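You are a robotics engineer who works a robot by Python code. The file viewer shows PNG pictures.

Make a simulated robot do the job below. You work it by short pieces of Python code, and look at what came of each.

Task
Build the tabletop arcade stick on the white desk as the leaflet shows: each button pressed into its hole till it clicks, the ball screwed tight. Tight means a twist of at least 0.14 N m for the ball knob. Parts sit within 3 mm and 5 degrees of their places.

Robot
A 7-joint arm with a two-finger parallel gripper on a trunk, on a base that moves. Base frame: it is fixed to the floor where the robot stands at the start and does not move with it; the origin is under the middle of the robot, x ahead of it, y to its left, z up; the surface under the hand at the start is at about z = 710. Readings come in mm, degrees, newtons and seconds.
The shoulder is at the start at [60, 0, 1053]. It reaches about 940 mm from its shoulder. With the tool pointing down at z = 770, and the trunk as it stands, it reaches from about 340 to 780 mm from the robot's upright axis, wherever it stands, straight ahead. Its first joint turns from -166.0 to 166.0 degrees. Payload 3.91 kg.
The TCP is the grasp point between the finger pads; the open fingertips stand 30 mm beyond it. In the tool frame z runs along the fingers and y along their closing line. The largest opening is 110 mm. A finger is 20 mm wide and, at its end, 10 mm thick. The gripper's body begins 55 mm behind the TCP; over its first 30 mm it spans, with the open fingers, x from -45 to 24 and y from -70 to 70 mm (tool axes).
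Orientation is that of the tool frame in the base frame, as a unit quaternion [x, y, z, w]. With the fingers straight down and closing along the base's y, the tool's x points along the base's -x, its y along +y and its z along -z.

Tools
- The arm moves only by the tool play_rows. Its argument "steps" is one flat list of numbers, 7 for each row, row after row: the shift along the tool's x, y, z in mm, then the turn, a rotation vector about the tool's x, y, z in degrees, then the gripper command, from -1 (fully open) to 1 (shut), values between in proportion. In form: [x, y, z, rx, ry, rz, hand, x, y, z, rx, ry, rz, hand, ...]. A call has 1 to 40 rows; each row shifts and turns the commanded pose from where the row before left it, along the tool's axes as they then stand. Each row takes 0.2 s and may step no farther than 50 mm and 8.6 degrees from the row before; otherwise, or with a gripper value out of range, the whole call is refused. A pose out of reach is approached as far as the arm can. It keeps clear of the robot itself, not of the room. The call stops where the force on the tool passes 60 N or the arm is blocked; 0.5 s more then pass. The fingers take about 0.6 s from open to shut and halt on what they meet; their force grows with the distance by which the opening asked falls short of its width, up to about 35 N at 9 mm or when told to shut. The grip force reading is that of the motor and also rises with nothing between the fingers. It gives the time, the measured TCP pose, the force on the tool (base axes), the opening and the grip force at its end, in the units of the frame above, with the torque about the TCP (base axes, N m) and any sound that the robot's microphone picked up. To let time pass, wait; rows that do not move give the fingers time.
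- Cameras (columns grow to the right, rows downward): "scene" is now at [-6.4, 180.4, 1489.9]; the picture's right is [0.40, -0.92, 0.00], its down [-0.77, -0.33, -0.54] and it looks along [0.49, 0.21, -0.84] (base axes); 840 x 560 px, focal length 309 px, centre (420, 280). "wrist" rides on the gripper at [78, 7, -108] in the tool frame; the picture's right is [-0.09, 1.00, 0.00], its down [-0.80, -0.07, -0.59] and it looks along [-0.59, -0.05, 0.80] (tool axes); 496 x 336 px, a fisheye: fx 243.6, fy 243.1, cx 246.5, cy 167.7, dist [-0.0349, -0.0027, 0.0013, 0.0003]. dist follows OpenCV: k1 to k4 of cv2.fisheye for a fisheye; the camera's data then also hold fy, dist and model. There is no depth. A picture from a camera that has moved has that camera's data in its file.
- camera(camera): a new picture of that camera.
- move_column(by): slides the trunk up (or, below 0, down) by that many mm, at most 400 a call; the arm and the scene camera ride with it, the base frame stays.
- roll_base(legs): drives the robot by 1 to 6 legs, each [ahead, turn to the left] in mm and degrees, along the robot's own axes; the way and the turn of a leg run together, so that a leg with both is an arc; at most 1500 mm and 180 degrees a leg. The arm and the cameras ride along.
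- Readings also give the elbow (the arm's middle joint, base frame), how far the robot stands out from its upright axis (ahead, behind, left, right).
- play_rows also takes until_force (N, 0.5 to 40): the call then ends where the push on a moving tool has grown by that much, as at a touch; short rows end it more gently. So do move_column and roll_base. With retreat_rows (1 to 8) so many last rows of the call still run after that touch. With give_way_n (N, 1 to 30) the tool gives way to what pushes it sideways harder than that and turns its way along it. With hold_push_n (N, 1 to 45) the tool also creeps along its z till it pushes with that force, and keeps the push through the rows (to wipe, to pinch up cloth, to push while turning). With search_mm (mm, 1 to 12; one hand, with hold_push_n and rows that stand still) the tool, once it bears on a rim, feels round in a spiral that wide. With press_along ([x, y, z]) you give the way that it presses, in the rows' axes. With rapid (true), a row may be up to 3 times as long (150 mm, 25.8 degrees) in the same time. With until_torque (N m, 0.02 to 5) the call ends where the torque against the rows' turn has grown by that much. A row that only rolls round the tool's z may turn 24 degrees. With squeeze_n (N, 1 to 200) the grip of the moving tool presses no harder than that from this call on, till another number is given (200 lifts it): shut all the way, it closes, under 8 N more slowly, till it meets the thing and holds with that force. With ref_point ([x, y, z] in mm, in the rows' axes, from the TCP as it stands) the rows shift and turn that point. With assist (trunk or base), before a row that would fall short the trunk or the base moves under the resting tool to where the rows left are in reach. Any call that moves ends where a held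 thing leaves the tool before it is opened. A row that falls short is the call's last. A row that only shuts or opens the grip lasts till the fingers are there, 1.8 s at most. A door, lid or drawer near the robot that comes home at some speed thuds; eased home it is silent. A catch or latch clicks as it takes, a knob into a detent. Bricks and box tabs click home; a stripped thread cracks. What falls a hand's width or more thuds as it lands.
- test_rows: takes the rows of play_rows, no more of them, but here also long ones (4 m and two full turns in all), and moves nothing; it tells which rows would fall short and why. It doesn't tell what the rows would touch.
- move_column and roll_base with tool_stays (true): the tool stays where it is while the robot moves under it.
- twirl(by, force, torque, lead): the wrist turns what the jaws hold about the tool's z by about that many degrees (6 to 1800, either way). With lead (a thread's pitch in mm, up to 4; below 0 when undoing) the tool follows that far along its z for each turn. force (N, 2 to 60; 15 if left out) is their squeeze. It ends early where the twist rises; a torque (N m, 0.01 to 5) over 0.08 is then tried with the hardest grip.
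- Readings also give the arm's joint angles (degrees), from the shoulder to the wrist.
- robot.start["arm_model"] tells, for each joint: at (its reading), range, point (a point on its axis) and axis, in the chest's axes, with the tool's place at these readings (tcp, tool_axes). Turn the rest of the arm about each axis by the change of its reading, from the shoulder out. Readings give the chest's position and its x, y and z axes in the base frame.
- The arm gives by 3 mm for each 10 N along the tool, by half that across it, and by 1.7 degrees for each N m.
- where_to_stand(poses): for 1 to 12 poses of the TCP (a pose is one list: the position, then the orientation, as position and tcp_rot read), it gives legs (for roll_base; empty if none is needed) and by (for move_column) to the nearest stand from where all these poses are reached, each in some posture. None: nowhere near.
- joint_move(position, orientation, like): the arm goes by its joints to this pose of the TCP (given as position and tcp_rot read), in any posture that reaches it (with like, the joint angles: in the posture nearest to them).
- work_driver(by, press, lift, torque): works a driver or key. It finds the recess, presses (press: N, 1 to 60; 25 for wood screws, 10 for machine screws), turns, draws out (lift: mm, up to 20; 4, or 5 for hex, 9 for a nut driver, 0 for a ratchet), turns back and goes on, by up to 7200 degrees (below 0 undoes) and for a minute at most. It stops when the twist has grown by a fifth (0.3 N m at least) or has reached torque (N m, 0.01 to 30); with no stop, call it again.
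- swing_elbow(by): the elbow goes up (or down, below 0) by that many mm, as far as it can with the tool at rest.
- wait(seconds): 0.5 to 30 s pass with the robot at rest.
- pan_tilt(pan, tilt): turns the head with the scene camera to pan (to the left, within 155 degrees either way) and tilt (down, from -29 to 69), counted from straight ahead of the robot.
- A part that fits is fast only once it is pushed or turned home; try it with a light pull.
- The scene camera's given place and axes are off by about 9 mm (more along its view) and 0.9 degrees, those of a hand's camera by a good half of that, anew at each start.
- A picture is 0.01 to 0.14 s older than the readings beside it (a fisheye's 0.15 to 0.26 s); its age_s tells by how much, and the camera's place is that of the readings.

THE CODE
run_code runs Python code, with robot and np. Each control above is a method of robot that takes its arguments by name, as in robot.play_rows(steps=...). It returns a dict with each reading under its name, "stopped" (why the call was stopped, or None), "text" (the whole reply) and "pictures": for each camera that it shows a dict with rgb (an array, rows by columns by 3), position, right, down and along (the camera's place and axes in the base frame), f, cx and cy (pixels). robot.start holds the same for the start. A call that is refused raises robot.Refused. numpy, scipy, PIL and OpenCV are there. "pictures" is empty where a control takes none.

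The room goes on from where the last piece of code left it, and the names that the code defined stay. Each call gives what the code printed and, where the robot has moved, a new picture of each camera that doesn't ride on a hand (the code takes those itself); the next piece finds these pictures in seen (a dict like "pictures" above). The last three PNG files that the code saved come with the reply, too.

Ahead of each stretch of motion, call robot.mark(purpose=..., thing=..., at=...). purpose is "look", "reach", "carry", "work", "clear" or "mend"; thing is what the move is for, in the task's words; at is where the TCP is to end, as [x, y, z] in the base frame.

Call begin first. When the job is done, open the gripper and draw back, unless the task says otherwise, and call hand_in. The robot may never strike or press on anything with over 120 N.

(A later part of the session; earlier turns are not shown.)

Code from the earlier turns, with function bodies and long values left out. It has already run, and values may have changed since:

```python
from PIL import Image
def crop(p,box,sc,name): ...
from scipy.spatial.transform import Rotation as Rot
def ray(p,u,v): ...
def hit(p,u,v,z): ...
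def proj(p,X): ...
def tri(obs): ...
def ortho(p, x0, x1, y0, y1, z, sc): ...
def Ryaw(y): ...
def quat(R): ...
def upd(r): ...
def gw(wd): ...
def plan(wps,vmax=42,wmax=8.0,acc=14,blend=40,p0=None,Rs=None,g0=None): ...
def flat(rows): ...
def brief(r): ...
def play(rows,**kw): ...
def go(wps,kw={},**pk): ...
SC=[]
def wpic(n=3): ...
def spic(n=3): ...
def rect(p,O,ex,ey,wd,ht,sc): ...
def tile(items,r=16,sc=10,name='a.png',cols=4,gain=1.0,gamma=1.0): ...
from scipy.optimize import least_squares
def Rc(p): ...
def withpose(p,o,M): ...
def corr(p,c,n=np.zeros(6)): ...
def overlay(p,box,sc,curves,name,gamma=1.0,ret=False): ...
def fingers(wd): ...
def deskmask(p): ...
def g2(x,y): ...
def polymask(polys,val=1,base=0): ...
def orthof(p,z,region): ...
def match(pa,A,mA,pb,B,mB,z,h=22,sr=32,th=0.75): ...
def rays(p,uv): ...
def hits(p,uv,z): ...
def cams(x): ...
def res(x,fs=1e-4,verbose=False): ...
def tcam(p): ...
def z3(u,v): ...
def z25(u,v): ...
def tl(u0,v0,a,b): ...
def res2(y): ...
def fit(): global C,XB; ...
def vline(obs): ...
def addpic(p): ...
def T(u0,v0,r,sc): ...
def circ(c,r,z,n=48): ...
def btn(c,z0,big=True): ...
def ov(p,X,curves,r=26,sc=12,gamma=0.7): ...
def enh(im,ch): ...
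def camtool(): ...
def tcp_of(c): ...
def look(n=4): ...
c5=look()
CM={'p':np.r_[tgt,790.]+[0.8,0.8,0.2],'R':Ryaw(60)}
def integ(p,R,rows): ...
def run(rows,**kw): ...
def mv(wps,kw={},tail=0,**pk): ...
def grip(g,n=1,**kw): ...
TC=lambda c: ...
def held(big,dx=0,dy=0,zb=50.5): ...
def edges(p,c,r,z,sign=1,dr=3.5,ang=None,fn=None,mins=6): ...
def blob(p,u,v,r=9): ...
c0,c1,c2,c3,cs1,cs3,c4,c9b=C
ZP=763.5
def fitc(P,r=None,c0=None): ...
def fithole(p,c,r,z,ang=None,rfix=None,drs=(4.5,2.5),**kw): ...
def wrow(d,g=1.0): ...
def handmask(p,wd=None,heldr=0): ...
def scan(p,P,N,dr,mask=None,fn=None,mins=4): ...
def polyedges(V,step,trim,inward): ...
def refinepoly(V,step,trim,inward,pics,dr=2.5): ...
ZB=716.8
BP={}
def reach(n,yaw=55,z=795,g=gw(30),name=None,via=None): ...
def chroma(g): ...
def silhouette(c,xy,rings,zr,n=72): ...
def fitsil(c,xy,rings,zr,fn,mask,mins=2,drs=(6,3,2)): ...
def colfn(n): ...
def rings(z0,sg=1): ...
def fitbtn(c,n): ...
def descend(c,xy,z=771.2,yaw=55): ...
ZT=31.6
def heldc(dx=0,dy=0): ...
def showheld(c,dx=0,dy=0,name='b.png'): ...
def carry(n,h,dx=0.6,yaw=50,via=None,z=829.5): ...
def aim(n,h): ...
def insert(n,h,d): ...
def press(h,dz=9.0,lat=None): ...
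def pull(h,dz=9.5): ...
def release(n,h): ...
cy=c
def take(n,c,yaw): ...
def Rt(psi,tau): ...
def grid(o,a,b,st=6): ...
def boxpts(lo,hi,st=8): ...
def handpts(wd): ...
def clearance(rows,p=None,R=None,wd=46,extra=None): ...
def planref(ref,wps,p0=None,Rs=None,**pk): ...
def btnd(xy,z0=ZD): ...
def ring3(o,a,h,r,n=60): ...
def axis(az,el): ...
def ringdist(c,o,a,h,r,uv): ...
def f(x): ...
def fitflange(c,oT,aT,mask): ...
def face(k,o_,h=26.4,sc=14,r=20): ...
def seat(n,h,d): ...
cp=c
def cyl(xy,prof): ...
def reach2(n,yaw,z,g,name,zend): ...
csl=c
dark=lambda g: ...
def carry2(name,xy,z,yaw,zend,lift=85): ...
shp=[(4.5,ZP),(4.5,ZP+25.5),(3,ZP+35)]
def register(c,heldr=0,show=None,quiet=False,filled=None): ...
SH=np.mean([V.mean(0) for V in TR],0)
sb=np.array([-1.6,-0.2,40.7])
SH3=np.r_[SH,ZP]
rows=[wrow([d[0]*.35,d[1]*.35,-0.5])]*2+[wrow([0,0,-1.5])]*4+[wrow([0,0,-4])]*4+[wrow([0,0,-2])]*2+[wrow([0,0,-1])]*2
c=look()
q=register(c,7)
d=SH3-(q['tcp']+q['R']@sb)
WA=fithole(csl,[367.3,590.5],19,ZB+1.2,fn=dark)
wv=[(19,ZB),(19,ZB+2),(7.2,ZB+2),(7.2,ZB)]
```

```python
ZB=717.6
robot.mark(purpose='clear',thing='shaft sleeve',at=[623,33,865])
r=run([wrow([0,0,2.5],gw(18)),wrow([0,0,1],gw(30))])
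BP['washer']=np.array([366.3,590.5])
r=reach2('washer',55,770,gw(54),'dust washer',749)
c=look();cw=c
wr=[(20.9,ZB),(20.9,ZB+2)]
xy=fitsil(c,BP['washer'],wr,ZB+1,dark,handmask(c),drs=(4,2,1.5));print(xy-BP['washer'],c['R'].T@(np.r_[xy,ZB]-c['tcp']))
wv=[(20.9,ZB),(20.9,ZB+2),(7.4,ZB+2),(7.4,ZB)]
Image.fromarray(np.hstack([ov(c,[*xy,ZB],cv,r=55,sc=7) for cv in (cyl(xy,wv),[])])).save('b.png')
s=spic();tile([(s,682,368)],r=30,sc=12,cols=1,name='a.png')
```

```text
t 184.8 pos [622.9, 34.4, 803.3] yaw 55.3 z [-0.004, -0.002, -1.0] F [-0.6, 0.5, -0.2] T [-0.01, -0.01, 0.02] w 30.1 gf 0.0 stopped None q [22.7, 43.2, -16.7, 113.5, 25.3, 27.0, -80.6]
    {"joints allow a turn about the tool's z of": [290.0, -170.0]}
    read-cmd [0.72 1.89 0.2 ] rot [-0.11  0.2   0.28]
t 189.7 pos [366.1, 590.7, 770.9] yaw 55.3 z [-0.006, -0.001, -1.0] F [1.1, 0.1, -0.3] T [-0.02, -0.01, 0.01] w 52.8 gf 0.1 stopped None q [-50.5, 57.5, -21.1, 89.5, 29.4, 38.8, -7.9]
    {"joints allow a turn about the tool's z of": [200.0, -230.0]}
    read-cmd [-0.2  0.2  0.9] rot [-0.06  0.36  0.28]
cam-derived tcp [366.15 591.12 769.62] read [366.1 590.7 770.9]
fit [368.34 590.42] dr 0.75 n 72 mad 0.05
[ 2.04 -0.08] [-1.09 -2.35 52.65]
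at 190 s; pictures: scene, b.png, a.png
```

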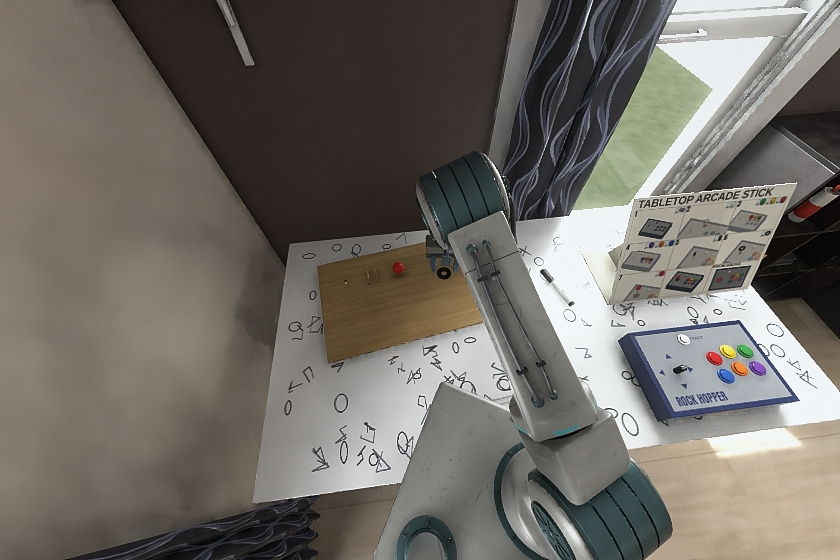

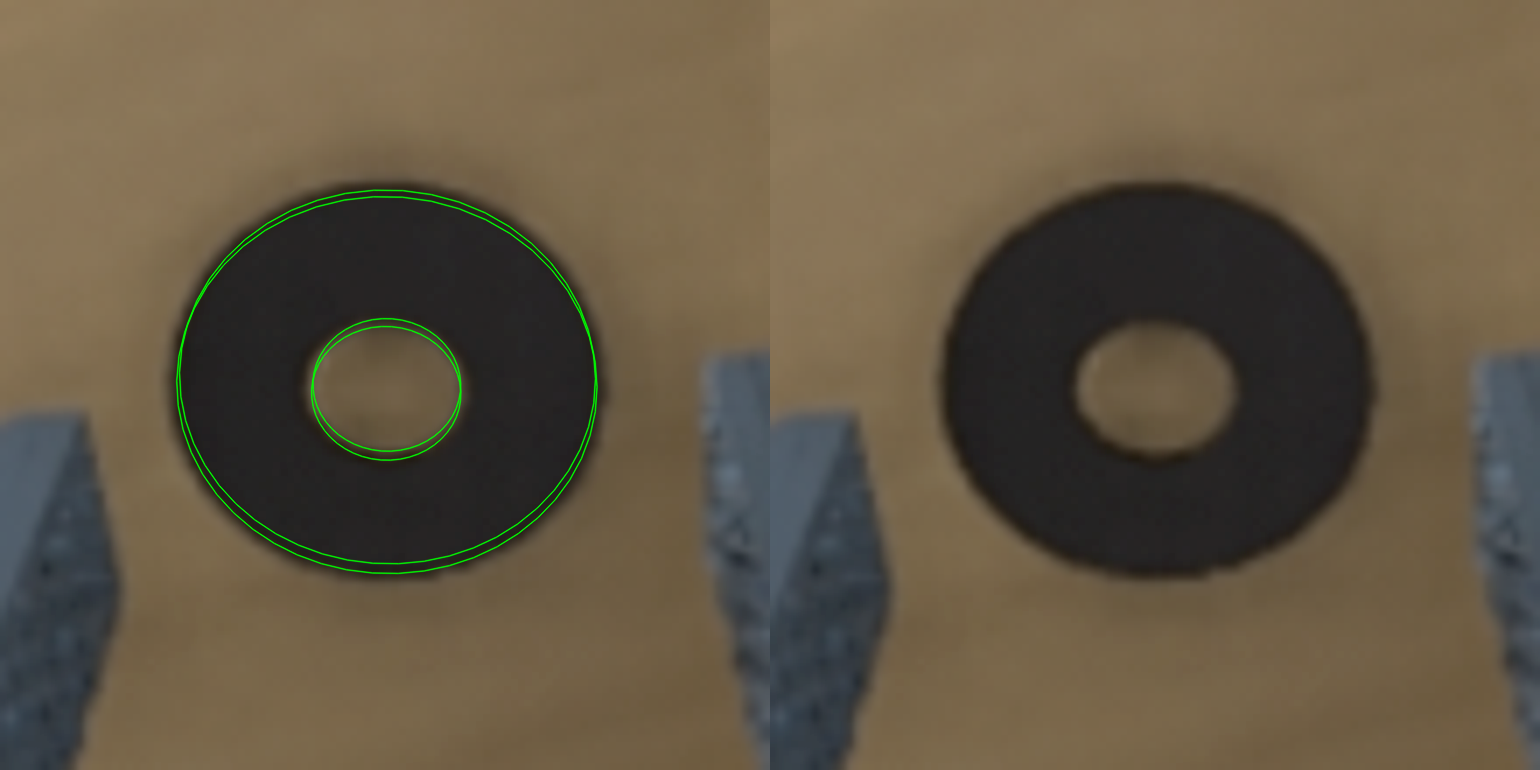

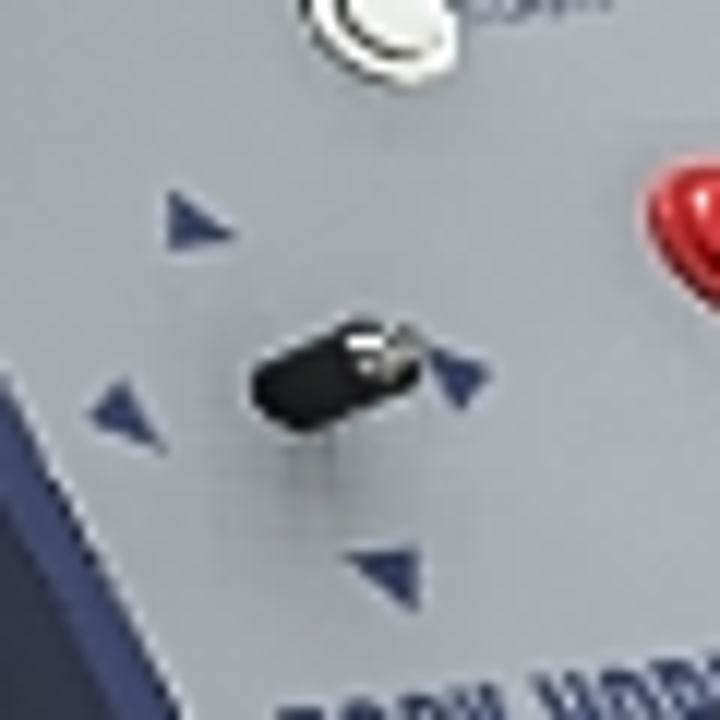

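```python
CM['R']=Rot.from_rotvec(np.radians([-0.1,0.22,0.15])).as_matrix()@CM['R']
d=np.r_[xy+(c['R']@[0.8,0,0])[:2],748.3]-c['tcp'];p=CM['p'].copy()
r=mv([(p+d*[1,1,0.55],Ryaw(55),None),(p+d,None,None)],kw=dict(until_force=5),acc=3,vmax=5,blend=5,tail=1)
c=look();wr=[(21.5,ZB),(21.5,ZB+2)]
x2=fitsil(c,xy,wr,ZB+1,dark,handmask(c),drs=(4,2,1.5));off=c['R'].T@(np.r_[x2,ZB]-c['tcp']);print(off)
assert abs(off[0])<2.5 and abs(off[1])<2.5 and r['ft_force'][2]>1.3 and c['tcp'][2]<750.8
r=run([wrow([0,0,0],1)],squeeze_n=15)
c=look();cw2=c
def wcv(dx,dy=0): return cyl([dx,dy],[(21.5,ZT),(21.5,ZT-2),(8,ZT-2),(8,ZT)])
Image.fromarray(np.hstack([ov(TC(c),[0,0,31],cv,r=55,sc=7) for cv in (wcv(off[0]),[])])).save('b.png')
```

```text
t 191.4 pos [367.4, 589.6, 750.0] yaw 54.8 z [-0.0, 0.004, -1.0] F [-0.7, -0.2, 0.9] T [-0.04, -0.04, -0.02] w 52.8 gf 0.2 stopped None q [-49.8, 59.5, -20.0, 89.3, 30.1, 36.3, -8.1]
    {"joints allow a turn about the tool's z of": [200.0, -230.0]}
    read-cmd [-0.66  0.25  1.96] rot [ 0.26  0.   -0.23]
cam-derived tcp [367.68 590.55 749.77] read [367.4 589.6 750. ]
fit [367.88 591.37] dr 0.47 n 72 mad 0.08
[-1.13  0.36 32.29]
Traceback (most recent call last):
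  File "code75", line 7, in <module>
    assert abs(off[0])<2.5 and abs(off[1])<2.5 and r['ft_force'][2]>1.3 and c['tcp'][2]<750.8
           ^^^^^^^^^^^^^^^^^^^^^^^^^^^^^^^^^^^^^^^^^^^^^^^^^^^^^^^^^^^^^^^^^^^^^^^^^^^^^^^^^^
AssertionError
at 191 s; pictures: scene
```

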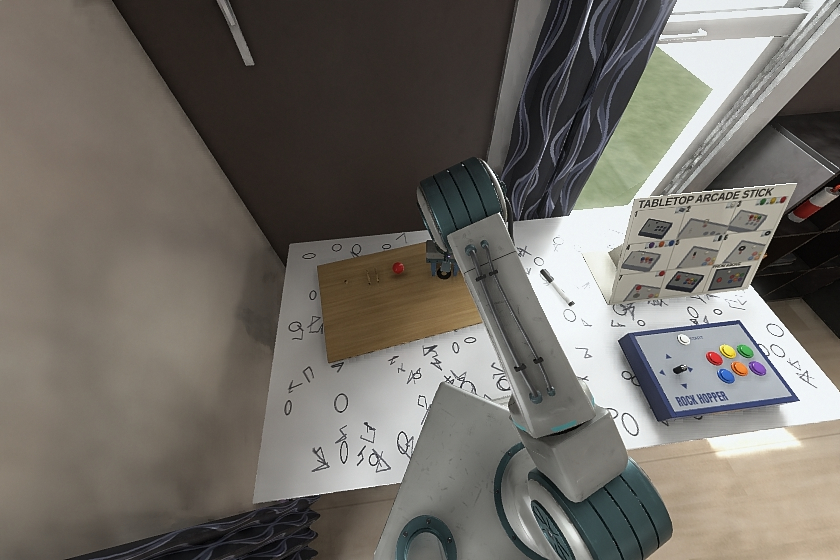

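```python
r=run([wrow([0,0,-1.1],gw(54)),wrow([0,0,0],1)],squeeze_n=15)
c=look();cw2=c
def wcv(dx,dy=0): return cyl([dx,dy],[(21.7,ZT),(21.7,ZT-2),(8,ZT-2),(8,ZT)])
Image.fromarray(np.hstack([ov(TC(c),[0,0,31],cv,r=55,sc=7) for cv in (wcv(off[0]),[])])).save('b.png')
```

```text
t 192.6 pos [368.4, 590.0, 748.6] yaw 54.8 z [0.001, 0.003, -1.0] F [1.4, -1.8, 2.7] T [0.0, 0.01, 0.04] w 40.0 gf 14.1 stopped None q [-49.8, 59.7, -20.2, 89.1, 30.0, 36.6, -7.9]
    {"joints allow a turn about the tool's z of": [200.0, -230.0]}
    read-cmd [0.34 0.65 1.66] rot [ 0.15 -0.05 -0.23]
cam-derived tcp [368.11 589.6  749.43] read [368.4 590.  748.6]
at 193 s; pictures: scene, b.png
```

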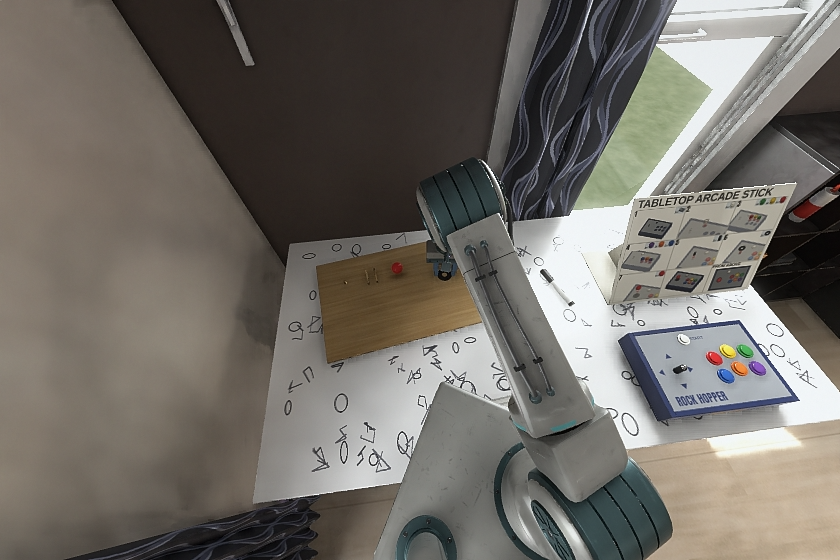

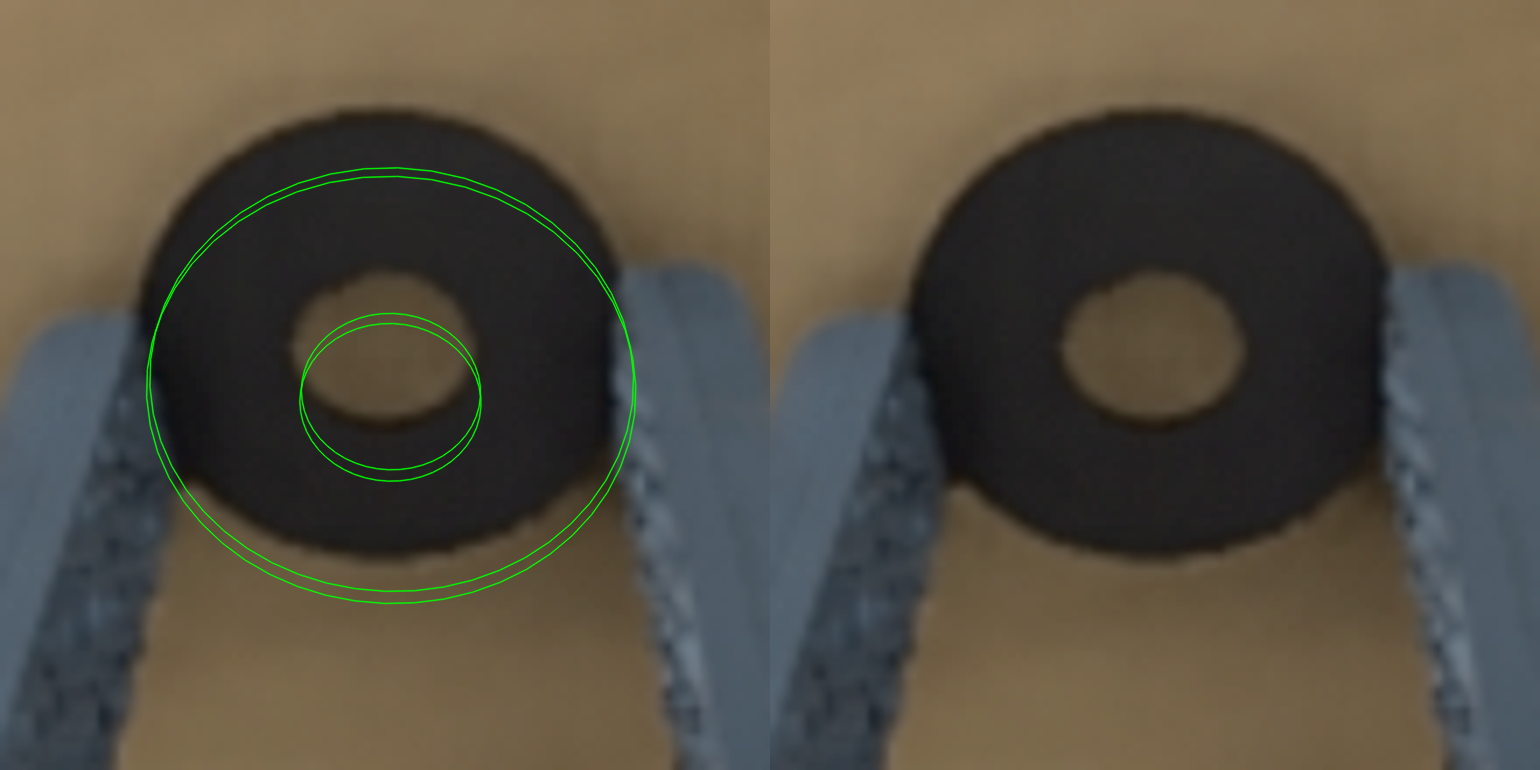

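```python
def fitwash(c,x0):
    tc=TC(c);m=handmask(c)
    e=edges(tc,x0,7.9,ZT-1,sign=-1,dr=3,fn=dark,mins=3);a=fitc(hits(tc,e,ZT-1))
    e=edges(tc,a[0][:2],22,ZT-1,ang=np.r_[-55:56:5,130:231:5],dr=3,fn=dark,mins=3);b=fitc(hits(tc,e,ZT-1));print('hole',a,'rim',b);return a[0][:2]
w1_=fitwash(cw2,[3.8,0])
robot.mark(purpose='carry',thing='dust washer',at=[625,36,795.5])
r=run([wrow([0,0,1.5]),wrow([0,0,3]),wrow([0,0,4]),wrow([0,0,3.5])])
c=look();w2_=fitwash(c,w1_)
Image.fromarray(np.hstack([ov(TC(c),[0,0,31],cv,r=55,sc=7) for cv in (wcv(*w2_),[])])).save('b.png')
s=spic();tile([(SC[-2],400,290),(s,400,290)],r=95,sc=4,cols=2,name='a.png')
```

```text
hole (array([ 4.03, -0.09,  7.31]), 0.3) rim (array([ 3.8 , -0.09, 22.35]), 0.17)
t 193.8 pos [369.8, 590.4, 759.3] yaw 54.8 z [0.002, 0.005, -1.0] F [-0.1, 1.0, 0.5] T [0.0, 0.0, 0.01] w 40.0 gf 13.3 stopped None q [-50.1, 58.6, -20.6, 89.3, 29.5, 37.4, -7.5]
    {"joints allow a turn about the tool's z of": [200.0, -230.0]}
    read-cmd [1.74 1.05 0.36] rot [ 0.31 -0.1  -0.23]
cam-derived tcp [368.54 592.1  759.54] read [369.8 590.4 759.3]
hole (array([ 3.33, -0.24,  7.75]), 0.53) rim (array([ 3.7 , -0.19, 22.27]), 0.16)
at 194 s; pictures: scene, b.png, a.png
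```

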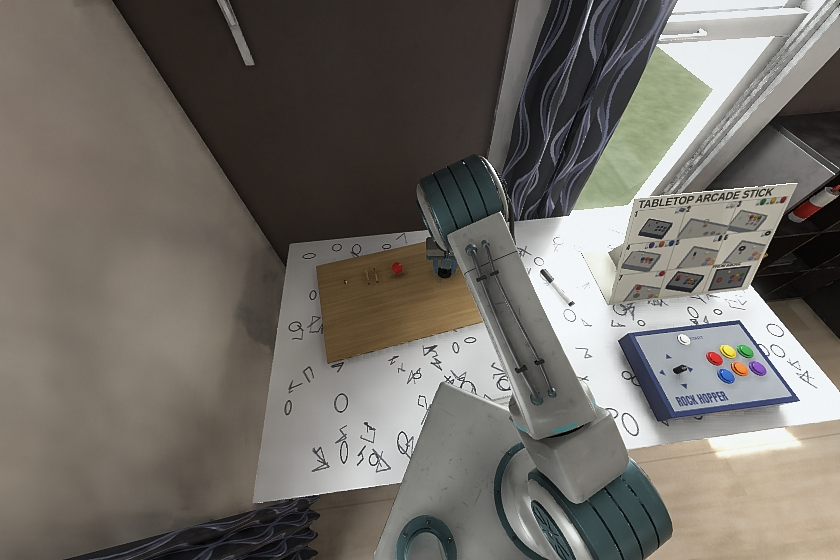

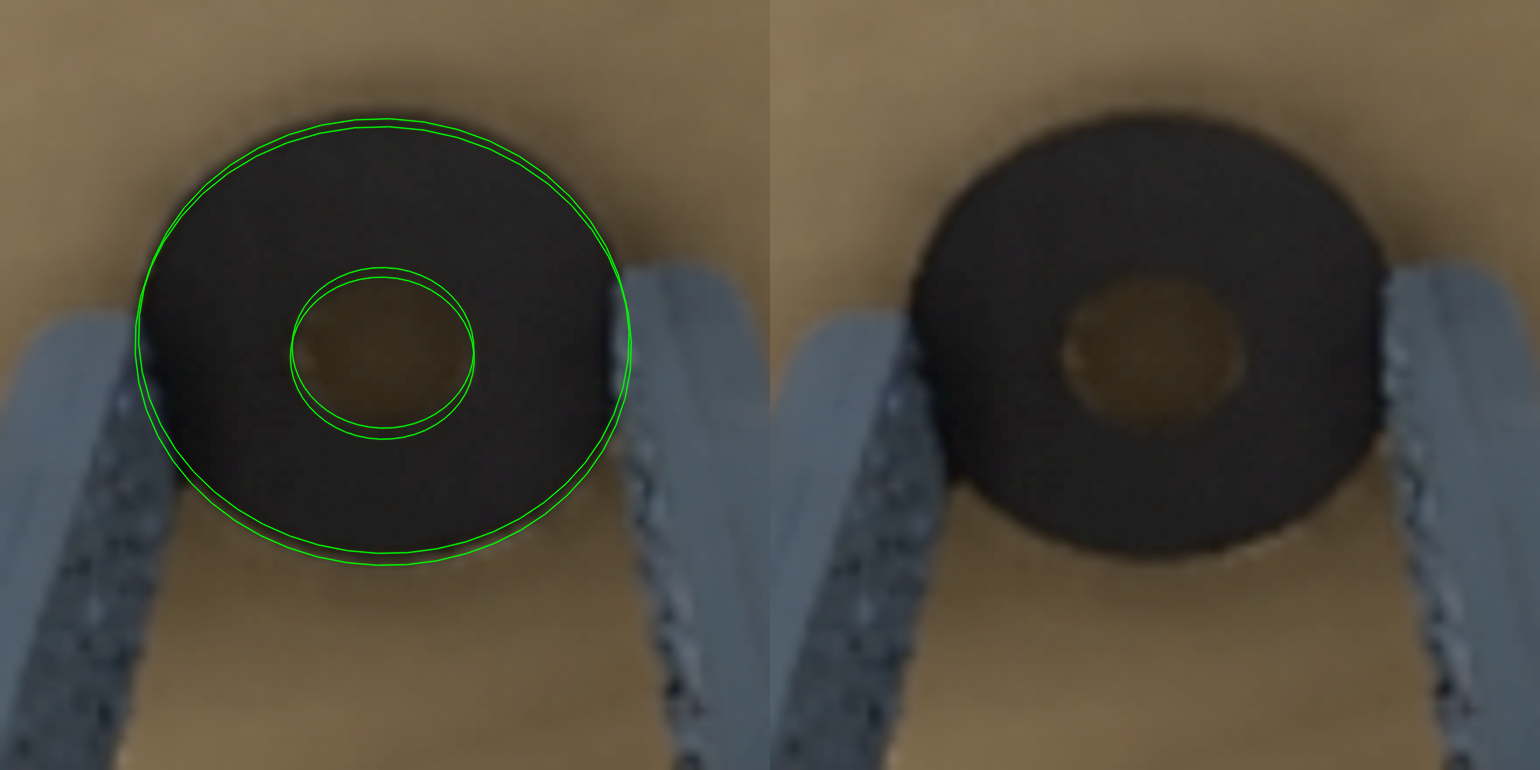

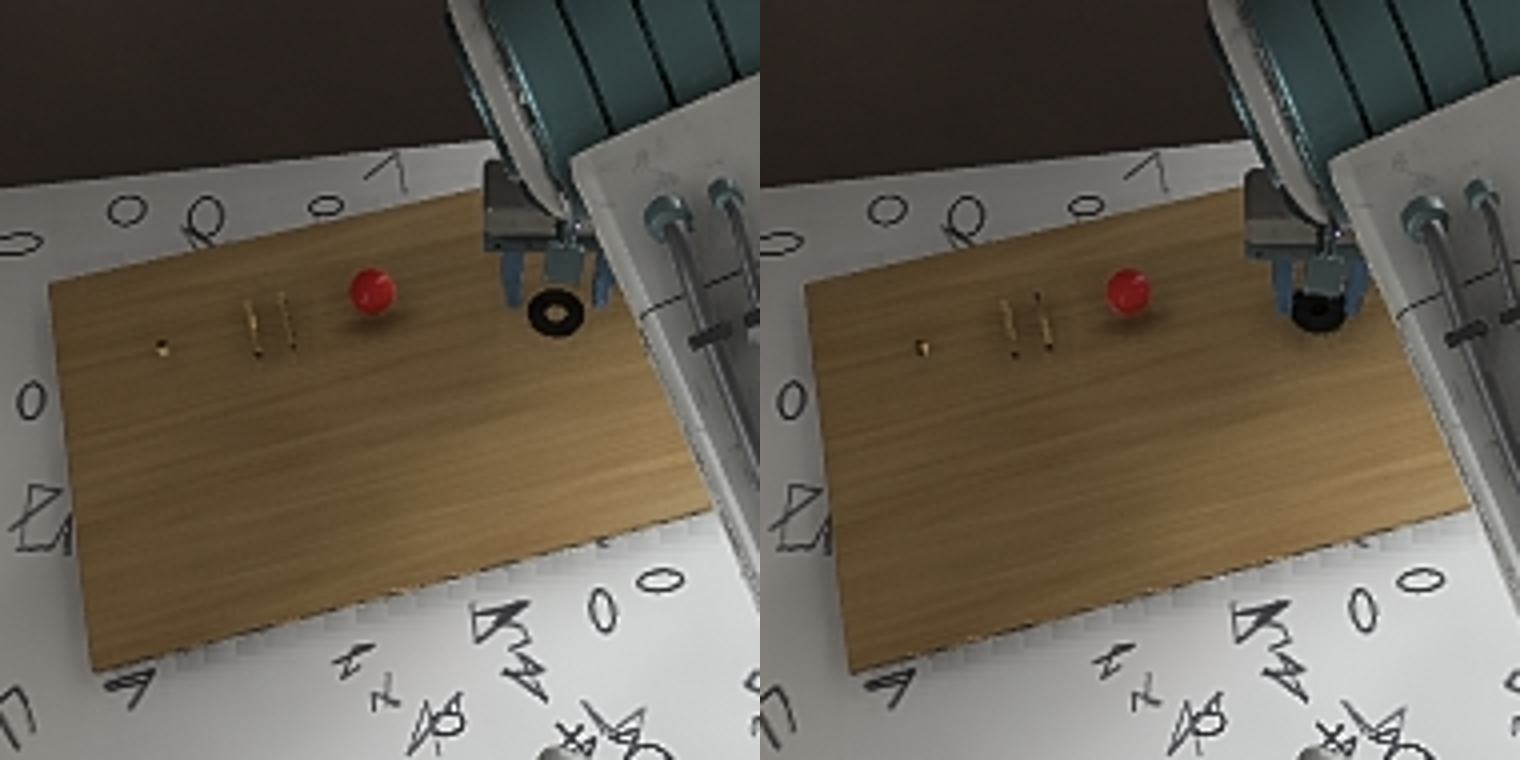

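```python
wb=np.array([3.75,-0.15,ZT]);t=SH-(Ryaw(55)@wb)[:2]-[0.2,0.2]
p=CM['p'].copy()
r=mv([(p+[0,0,75],None,1),([*t,882],Ryaw(55),None),([*t,836],None,None)],blend=[50,38],acc=8,vmax=38,tail=2)
c=look();q=register(c,22);w3_=fitwash(c,w2_)
slc=[(6.8,ZP),(6.8,ZP+24.5),(3,ZP+35)]
Image.fromarray(np.hstack([ov(TC(c),[0,0,36],wcv(*wb[:2]),r=55,sc=7),ov(q,[*SH,ZP+30],cyl(SH,slc),r=55,sc=7)])).save('b.png')
d=SH3-(q['tcp']+q['R']@wb);print(d)
```

```text
t 199.2 pos [626.7, 37.3, 837.2] yaw 54.8 z [0.001, 0.003, -1.0] F [0.0, 0.3, -0.5] T [0.0, 0.01, -0.01] w 40.0 gf 13.7 stopped None q [20.1, 39.5, -19.6, 113.3, 24.6, 31.2, -79.2]
    {'mean force': [-0.21, -0.06, 0.07], "joints allow a turn about the tool's z of": [290.0, -170.0]}
    read-cmd [ 1.06 -0.09  1.2 ] rot [ 0.15 -0.05 -0.23]
cam-derived tcp [626.7   39.21 837.88] read [626.7  37.3 837.2]
register [-0.98 -1.35 -0.24 -0.01  0.01  0.06] n 133 mad 0.06 tcp [625.71  36.9  837.3 ]
hole (array([ 4.23, -0.13,  7.19]), 1.04) rim (array([ 3.79, -0.  , 22.55]), 0.23)
[  0.12   0.61 -42.19]
at 199 s; pictures: scene, b.png
```

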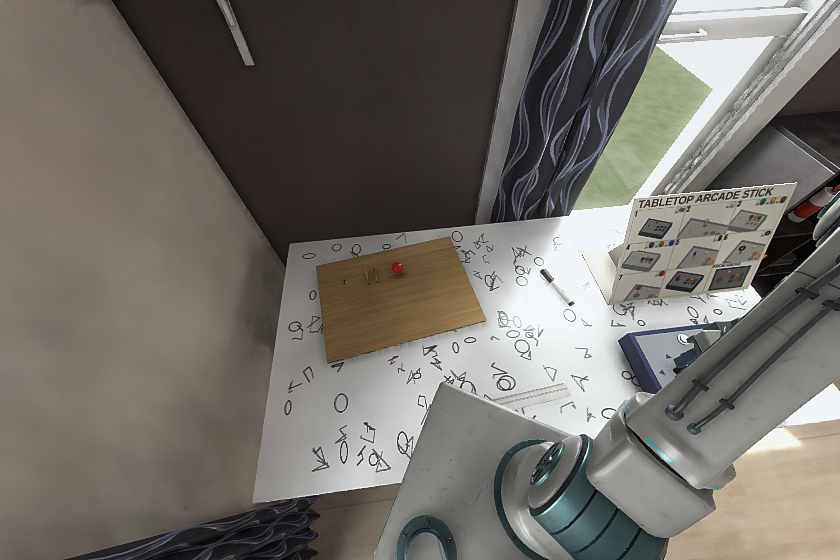

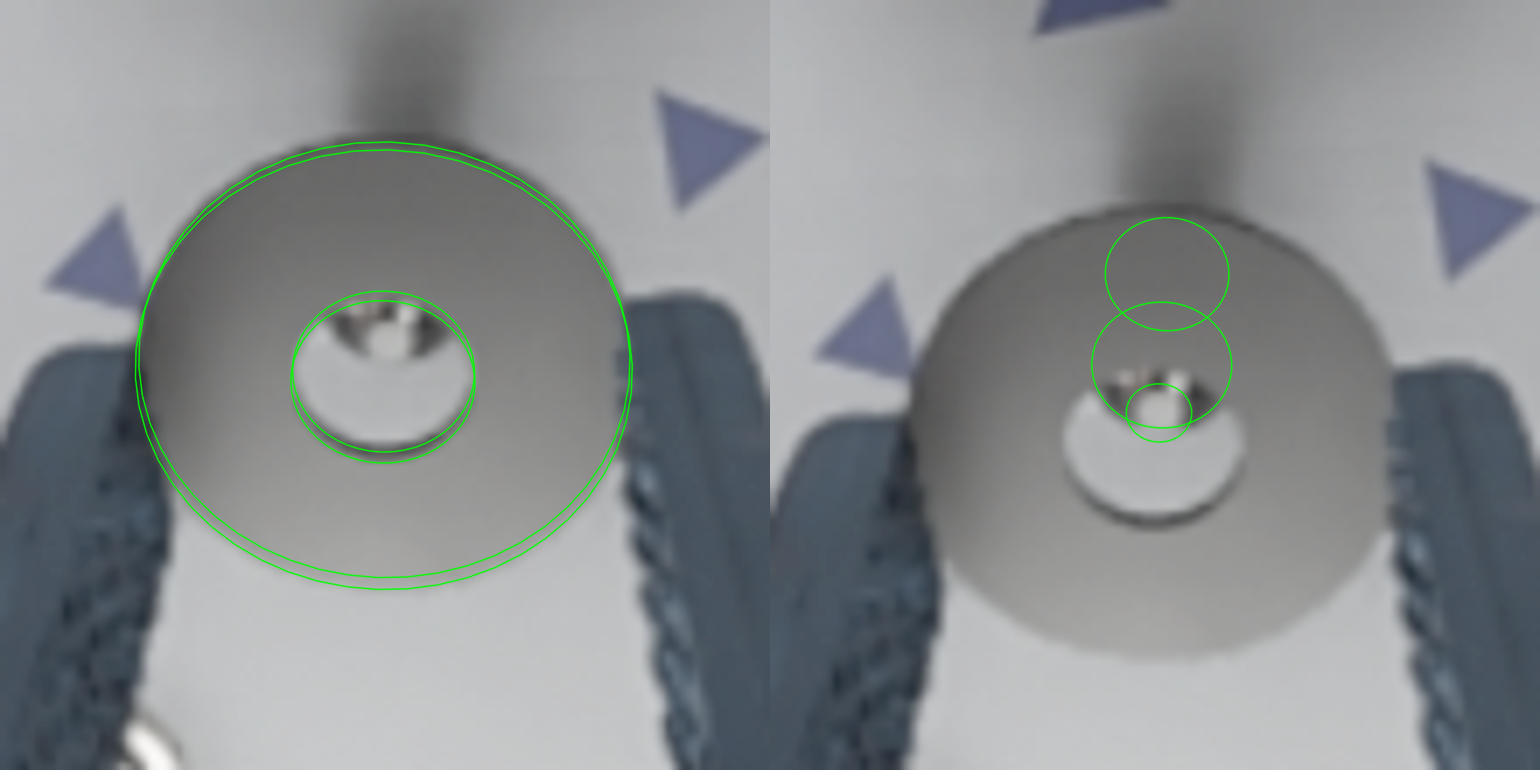

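```python
rows=[wrow([d[0]*.25,d[1]*.25,-3]),wrow([d[0]*.25,d[1]*.25,-4]),wrow([0,0,-4]),wrow([0,0,-2.5]),wrow([0,0,-0.5])]
r=run(rows,until_force=3)
c=look();q=register(c,22);d=SH3-(q['tcp']+q['R']@wb);print(d)
if np.hypot(*d[:2])<0.7:
    rows=[wrow([d[0]*.3,d[1]*.3,-1.5])]+[wrow([0,0,-2])]*3+[wrow([0,0,-(-d[2]-10.5)/4])]*4+[wrow([0,0,-1.7]),wrow([0,0,-0.8])]
    r=run(rows,until_force=2.5)
    c=look();q=register(c,22);d=SH3-(q['tcp']+q['R']@wb);print(d)
Image.fromarray(np.hstack([ov(TC(c),[0,0,31],wcv(*wb[:2]),r=55,sc=7),ov(q,q['tcp']+q['R']@[0,0,31],cyl(SH,slc),r=55,sc=7)])).save('b.png')
```

```text
t 200.7 pos [626.6, 39.5, 823.3] yaw 54.8 z [0.001, 0.003, -1.0] F [-0.5, 0.0, -0.4] T [0.0, 0.01, -0.01] w 40.0 gf 13.8 stopped None q [19.7, 41.3, -19.9, 113.4, 27.2, 29.8, -81.2]
    {"joints allow a turn about the tool's z of": [290.0, -170.0]}
    read-cmd [0.9 1.8 1.3] rot [ 0.15 -0.05 -0.23]
cam-derived tcp [625.88  39.2  822.92] read [626.6  39.5 823.3]
register [-1.12 -1.64 -0.3   0.01 -0.01 -0.03] n 121 mad 0.09 tcp [625.12  37.7  822.81]
[  0.72  -0.2  -27.7 ]
at 201 s; pictures: scene, b.png
```

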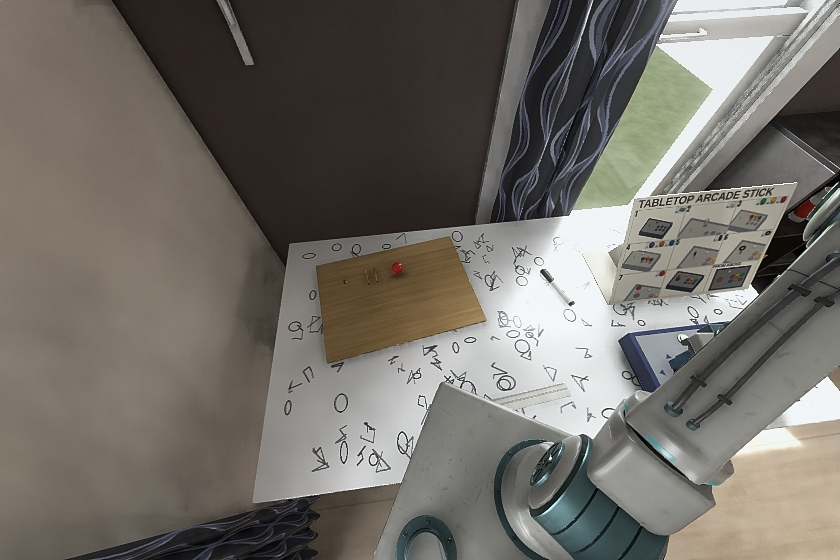

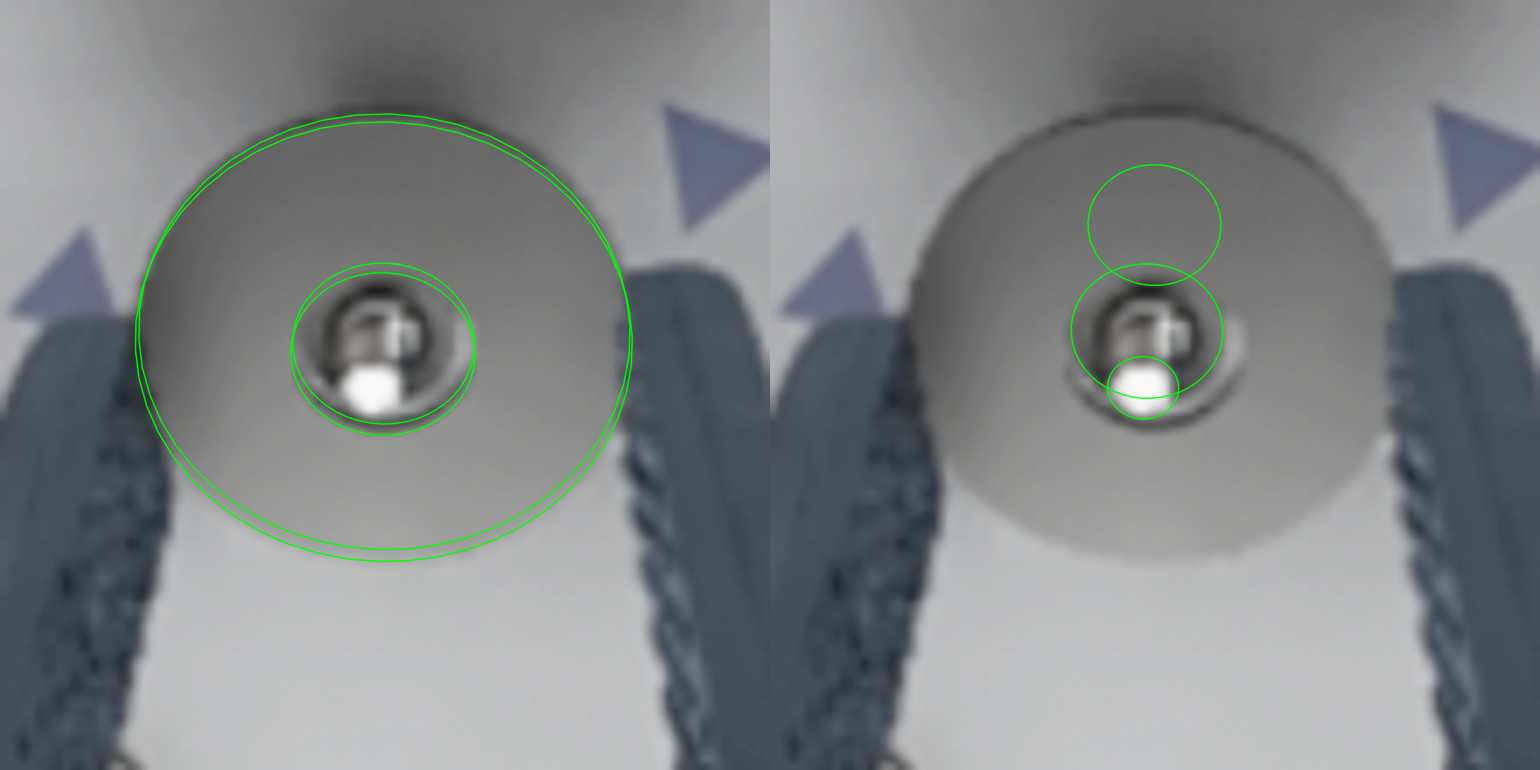

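```python
rows=[wrow([d[0]*.7,d[1]*.3,-1.0])]+[wrow([0,0,-2])]*3+[wrow([0,0,-(-d[2]-10)/4])]*4+[wrow([0,0,-1.7]),wrow([0,0,-0.8])]
r=run(rows,until_force=2.5)
c=look();q=register(c,22);d=SH3-(q['tcp']+q['R']@wb);print(d)
Image.fromarray(np.hstack([ov(TC(c),[0,0,31],wcv(*wb[:2]),r=55,sc=7),ov(q,q['tcp']+q['R']@[0,0,31],cyl(SH,slc),r=55,sc=7)])).save('b.png')
```

```text
t 203.1 pos [626.9, 38.9, 795.9] yaw 54.8 z [0.002, 0.005, -1.0] F [0.2, -0.9, 0.4] T [-0.02, 0.0, 0.03] w 40.0 gf 13.7 stopped None q [21.3, 44.5, -17.6, 112.8, 28.4, 26.8, -82.1]
    {"joints allow a turn about the tool's z of": [290.0, -170.0]}
    read-cmd [0.69 1.26 1.1 ] rot [ 0.31 -0.1  -0.23]
cam-derived tcp [625.97  39.38 796.47] read [626.9  38.9 795.9]
register [-0.46 -0.67  0.36 -0.04 -0.01  0.08] n 90 mad 0.09 tcp [625.98  38.47 796.54]
[-0.17 -0.98 -1.43]
at 203 s; pictures: scene, b.png
```

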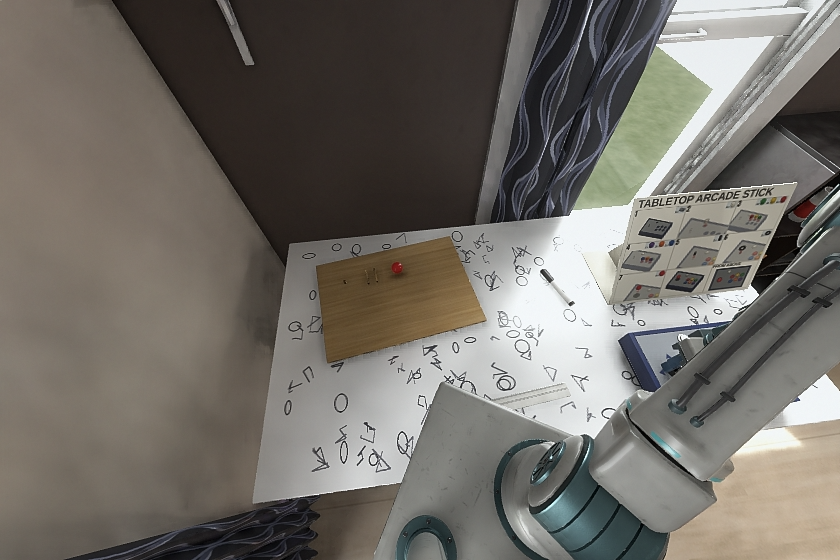

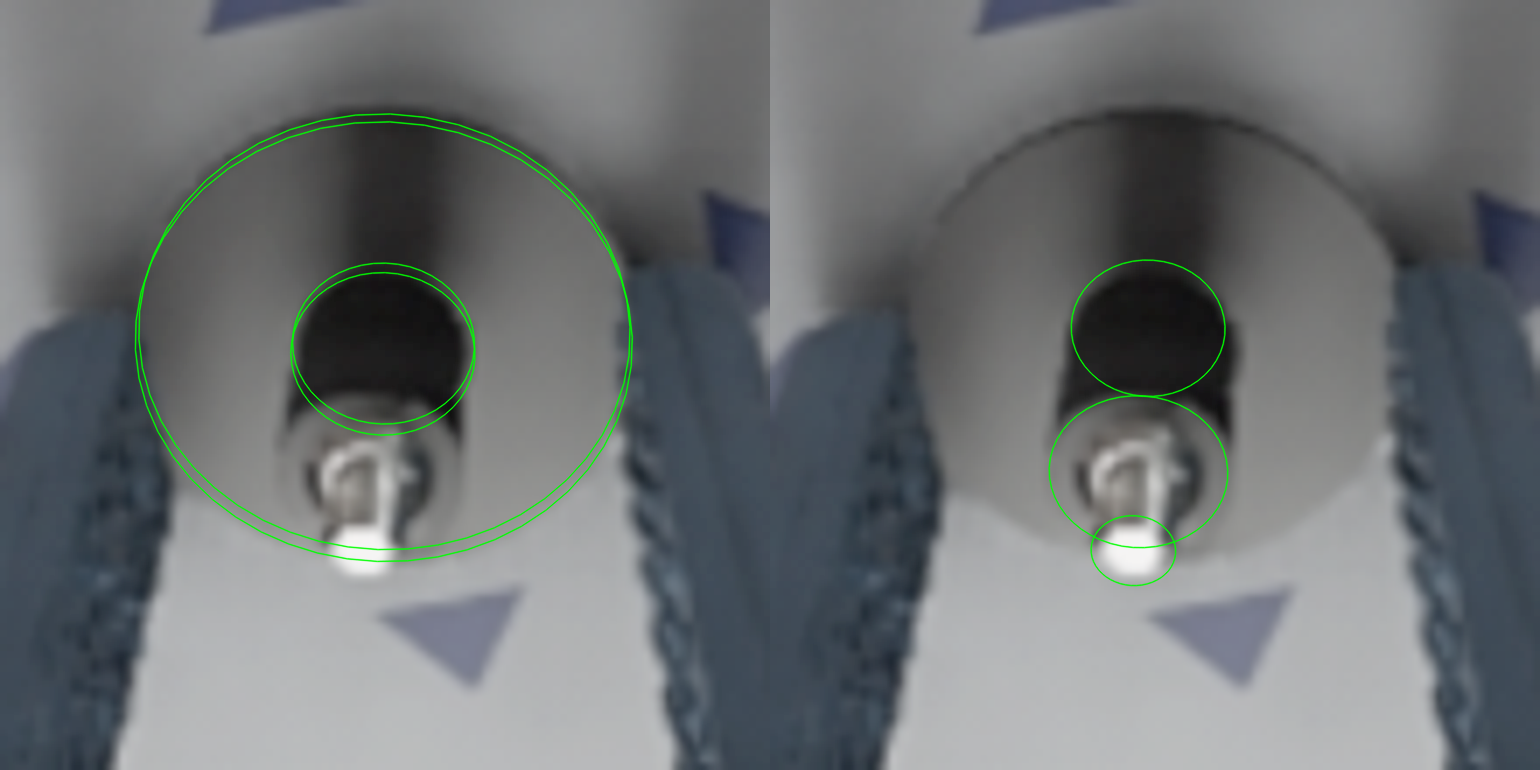

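```python
r=run([wrow([0,-0.4,-1.0]),wrow([0,0,0],gw(50))])
robot.mark(purpose='clear',thing='dust washer',at=[626,38,865])
BP['ball']=np.array([257.0,678.5])
r=reach2('ball',65,795,gw(50),'ball knob',759)
c=look();cba=c
def fitball(c,X,mask=None,r0=17.5):
    X=np.array(X,float)
    for dr in (6,3,2):
        a=X-c['position'];L=np.linalg.norm(a);a/=L;b=np.cross(a,c['right']);b/=np.linalg.norm(b);d_=np.cross(a,b)
        t=np.linspace(0,2*np.pi,72,endpoint=False);N=np.cos(t)[:,None]*b+np.sin(t)[:,None]*d_;rr=r0/np.sqrt(1-(r0/L)**2);P=X+rr*N
        uv,ok=scan(c,P,N,dr,mask,colfn('red'),2);D=rays(c,uv[ok]);Y=c['position']+D*(L/(D@a))[:,None]
        e=((Y-P[ok])*N[ok]).sum(1);A=np.c_[np.cos(t[ok]),np.sin(t[ok]),np.ones(ok.sum())]
        s_=least_squares(lambda x:A@x-e,np.zeros(3),loss='soft_l1',f_scale=0.2);X=X+s_.x[0]*b+s_.x[1]*d_
    print('ball',X,'dr',s_.x[2].round(2),ok.sum(),np.median(np.abs(s_.fun)).round(2));return proj(c,X)
ob=[(k,*fitball(k,[259.6,677.7,735.5],handmask(k))) for k in (csl,cy,c3)];Xb,rs=tri(ob);print(Xb,rs)
uv=fitball(c,[*BP['ball'],Xb[2]],handmask(c));X=hit(c,*uv,Xb[2]);print(X,c['R'].T@(X-c['tcp']))
tile([(c,*uv),(cy,*ob[1][1:]),(csl,*ob[0][1:])],r=35,sc=7,cols=3,name='b.png',gamma=0.7)
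s=spic();tile([(s,682,368),(s,397,268)],r=25,sc=12,cols=2,name='a.png')
```

```text
t 203.8 pos [625.5, 38.0, 794.9] yaw 54.8 z [0.001, 0.003, -1.0] F [0.0, 0.3, 0.3] T [0.0, -0.01, -0.04] w 50.2 gf 0.0 stopped None q [21.5, 44.6, -17.5, 112.9, 28.4, 26.6, -82.3]
    {"joints allow a turn about the tool's z of": [290.0, -170.0]}
    read-cmd [-0.71  0.76  1.1 ] rot [ 0.15 -0.05 -0.23]
t 209.3 pos [255.4, 679.8, 795.0] yaw 64.9 z [-0.003, 0.001, -1.0] F [0.0, 0.8, 0.7] T [-0.03, 0.01, 0.0] w 50.2 gf 0.2 stopped None q [-60.7, 60.7, -20.4, 75.2, 24.4, 48.2, 1.1]
    {"joints allow a turn about the tool's z of": [190.0, -220.0]}
    read-cmd [-1.6  1.3  0. ] rot [ 0.04  0.16 -0.07]
cam-derived tcp [255.77 679.53 795.6 ] read [255.4 679.8 795. ]
ball [258.24 676.28 734.56] dr -1.1 55 0.02
ball [258.88 680.02 734.63] dr -1.06 72 0.14
ball [259.69 677.11 735.2 ] dr -0.97 61 0.12
[259.3  678.82 732.34] [array([-0.6,  1.7]), array([ 0.6, -1.8]), array([0.2, 0.1])]
ball [256.23 680.78 732.96] dr -0.82 72 0.11
[256.38 681.01 732.34] [-1.57 -0.39 62.96]
at 209 s; pictures: scene, b.png, a.png
```

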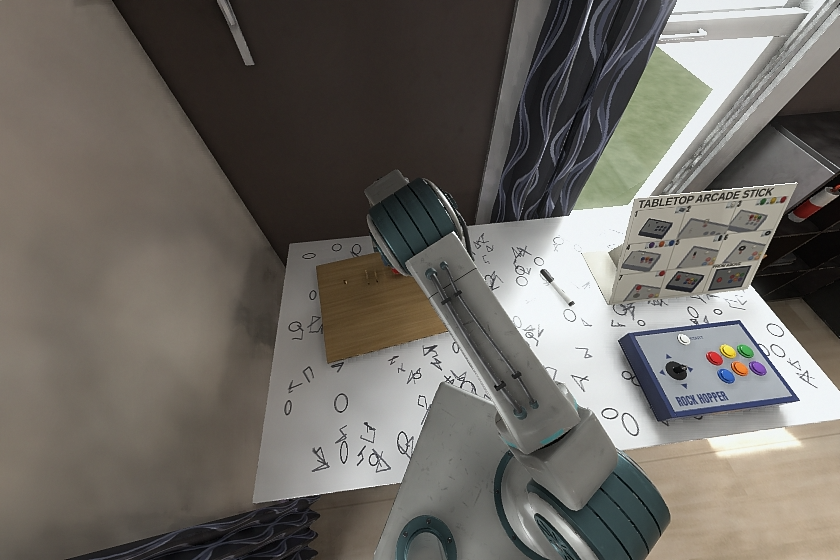

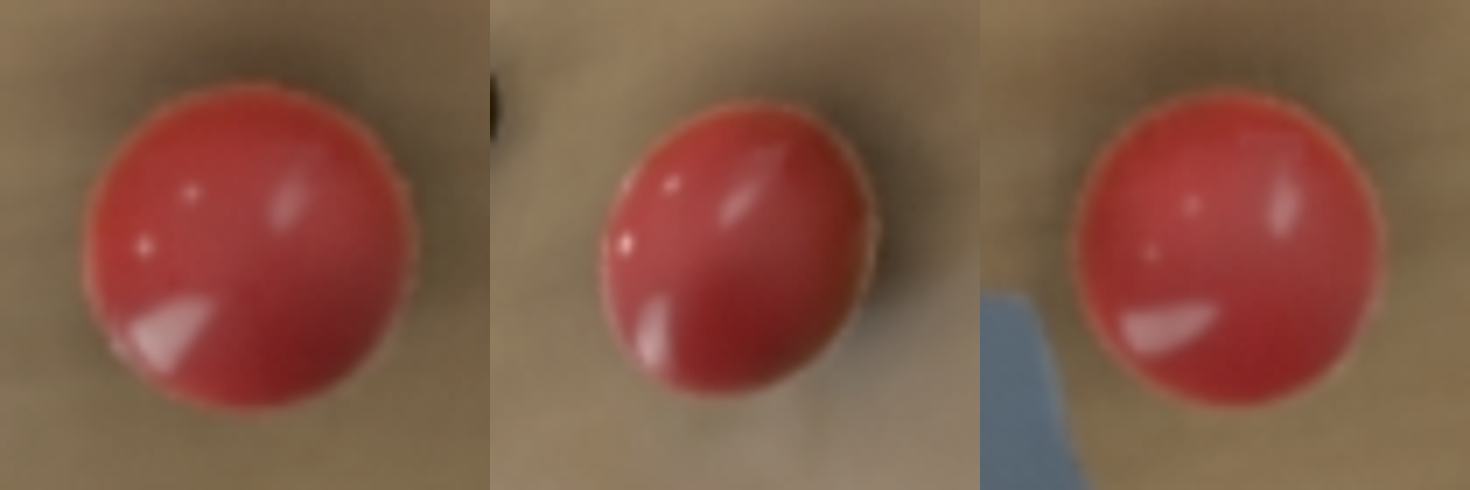

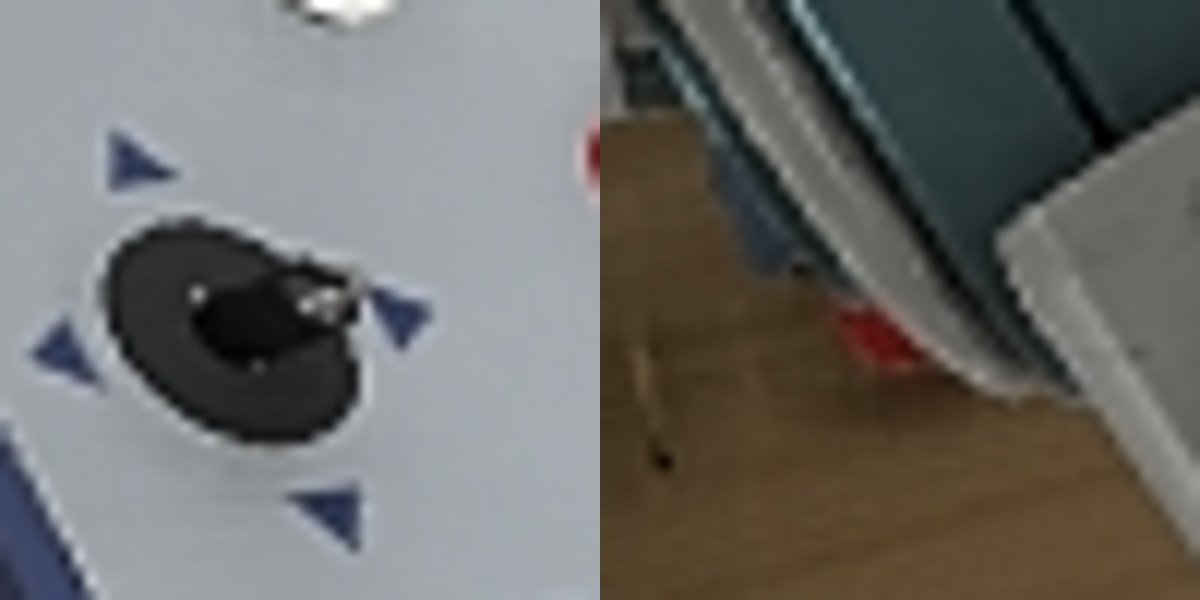

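```python
ZBL=734.0;X=hit(c,*uv,ZBL)
d=np.r_[X[:2]+(c['R']@[0.9,0,0])[:2],756.3]-c['tcp'];p=CM['p'].copy()
r=mv([(p+d*[1,1,0.5],Ryaw(65),gw(44)),(p+d,None,None)],kw=dict(until_force=4),acc=3.5,vmax=5,blend=5,tail=1)
c=look();cba2=c
uv2=fitball(c,X,handmask(c));X2=hit(c,*uv2,ZBL);off=c['R'].T@(X2-c['tcp']);print(X2,off)
tile([(c,*uv2)],r=55,sc=8,cols=1,name='b.png',gamma=0.7)
```

```text
t 211.7 pos [258.2, 680.7, 756.3] yaw 64.9 z [-0.004, -0.0, -1.0] F [0.2, -0.1, 0.2] T [0.0, 0.02, 0.01] w 44.0 gf 0.1 stopped None q [-60.5, 65.1, -20.6, 73.5, 26.6, 46.1, -0.2]
    {"joints allow a turn about the tool's z of": [190.0, -220.0]}
    read-cmd [1.19 2.28 0.3 ] rot [-0.03  0.25 -0.07]
cam-derived tcp [257.8  680.35 756.95] read [258.2 680.7 756.3]
ball [257.37 679.68 734.08] dr -1.11 65 0.1
[257.4  679.71 734.  ] [ 0.92  0.12 22.63]
at 212 s; pictures: scene, b.png
```

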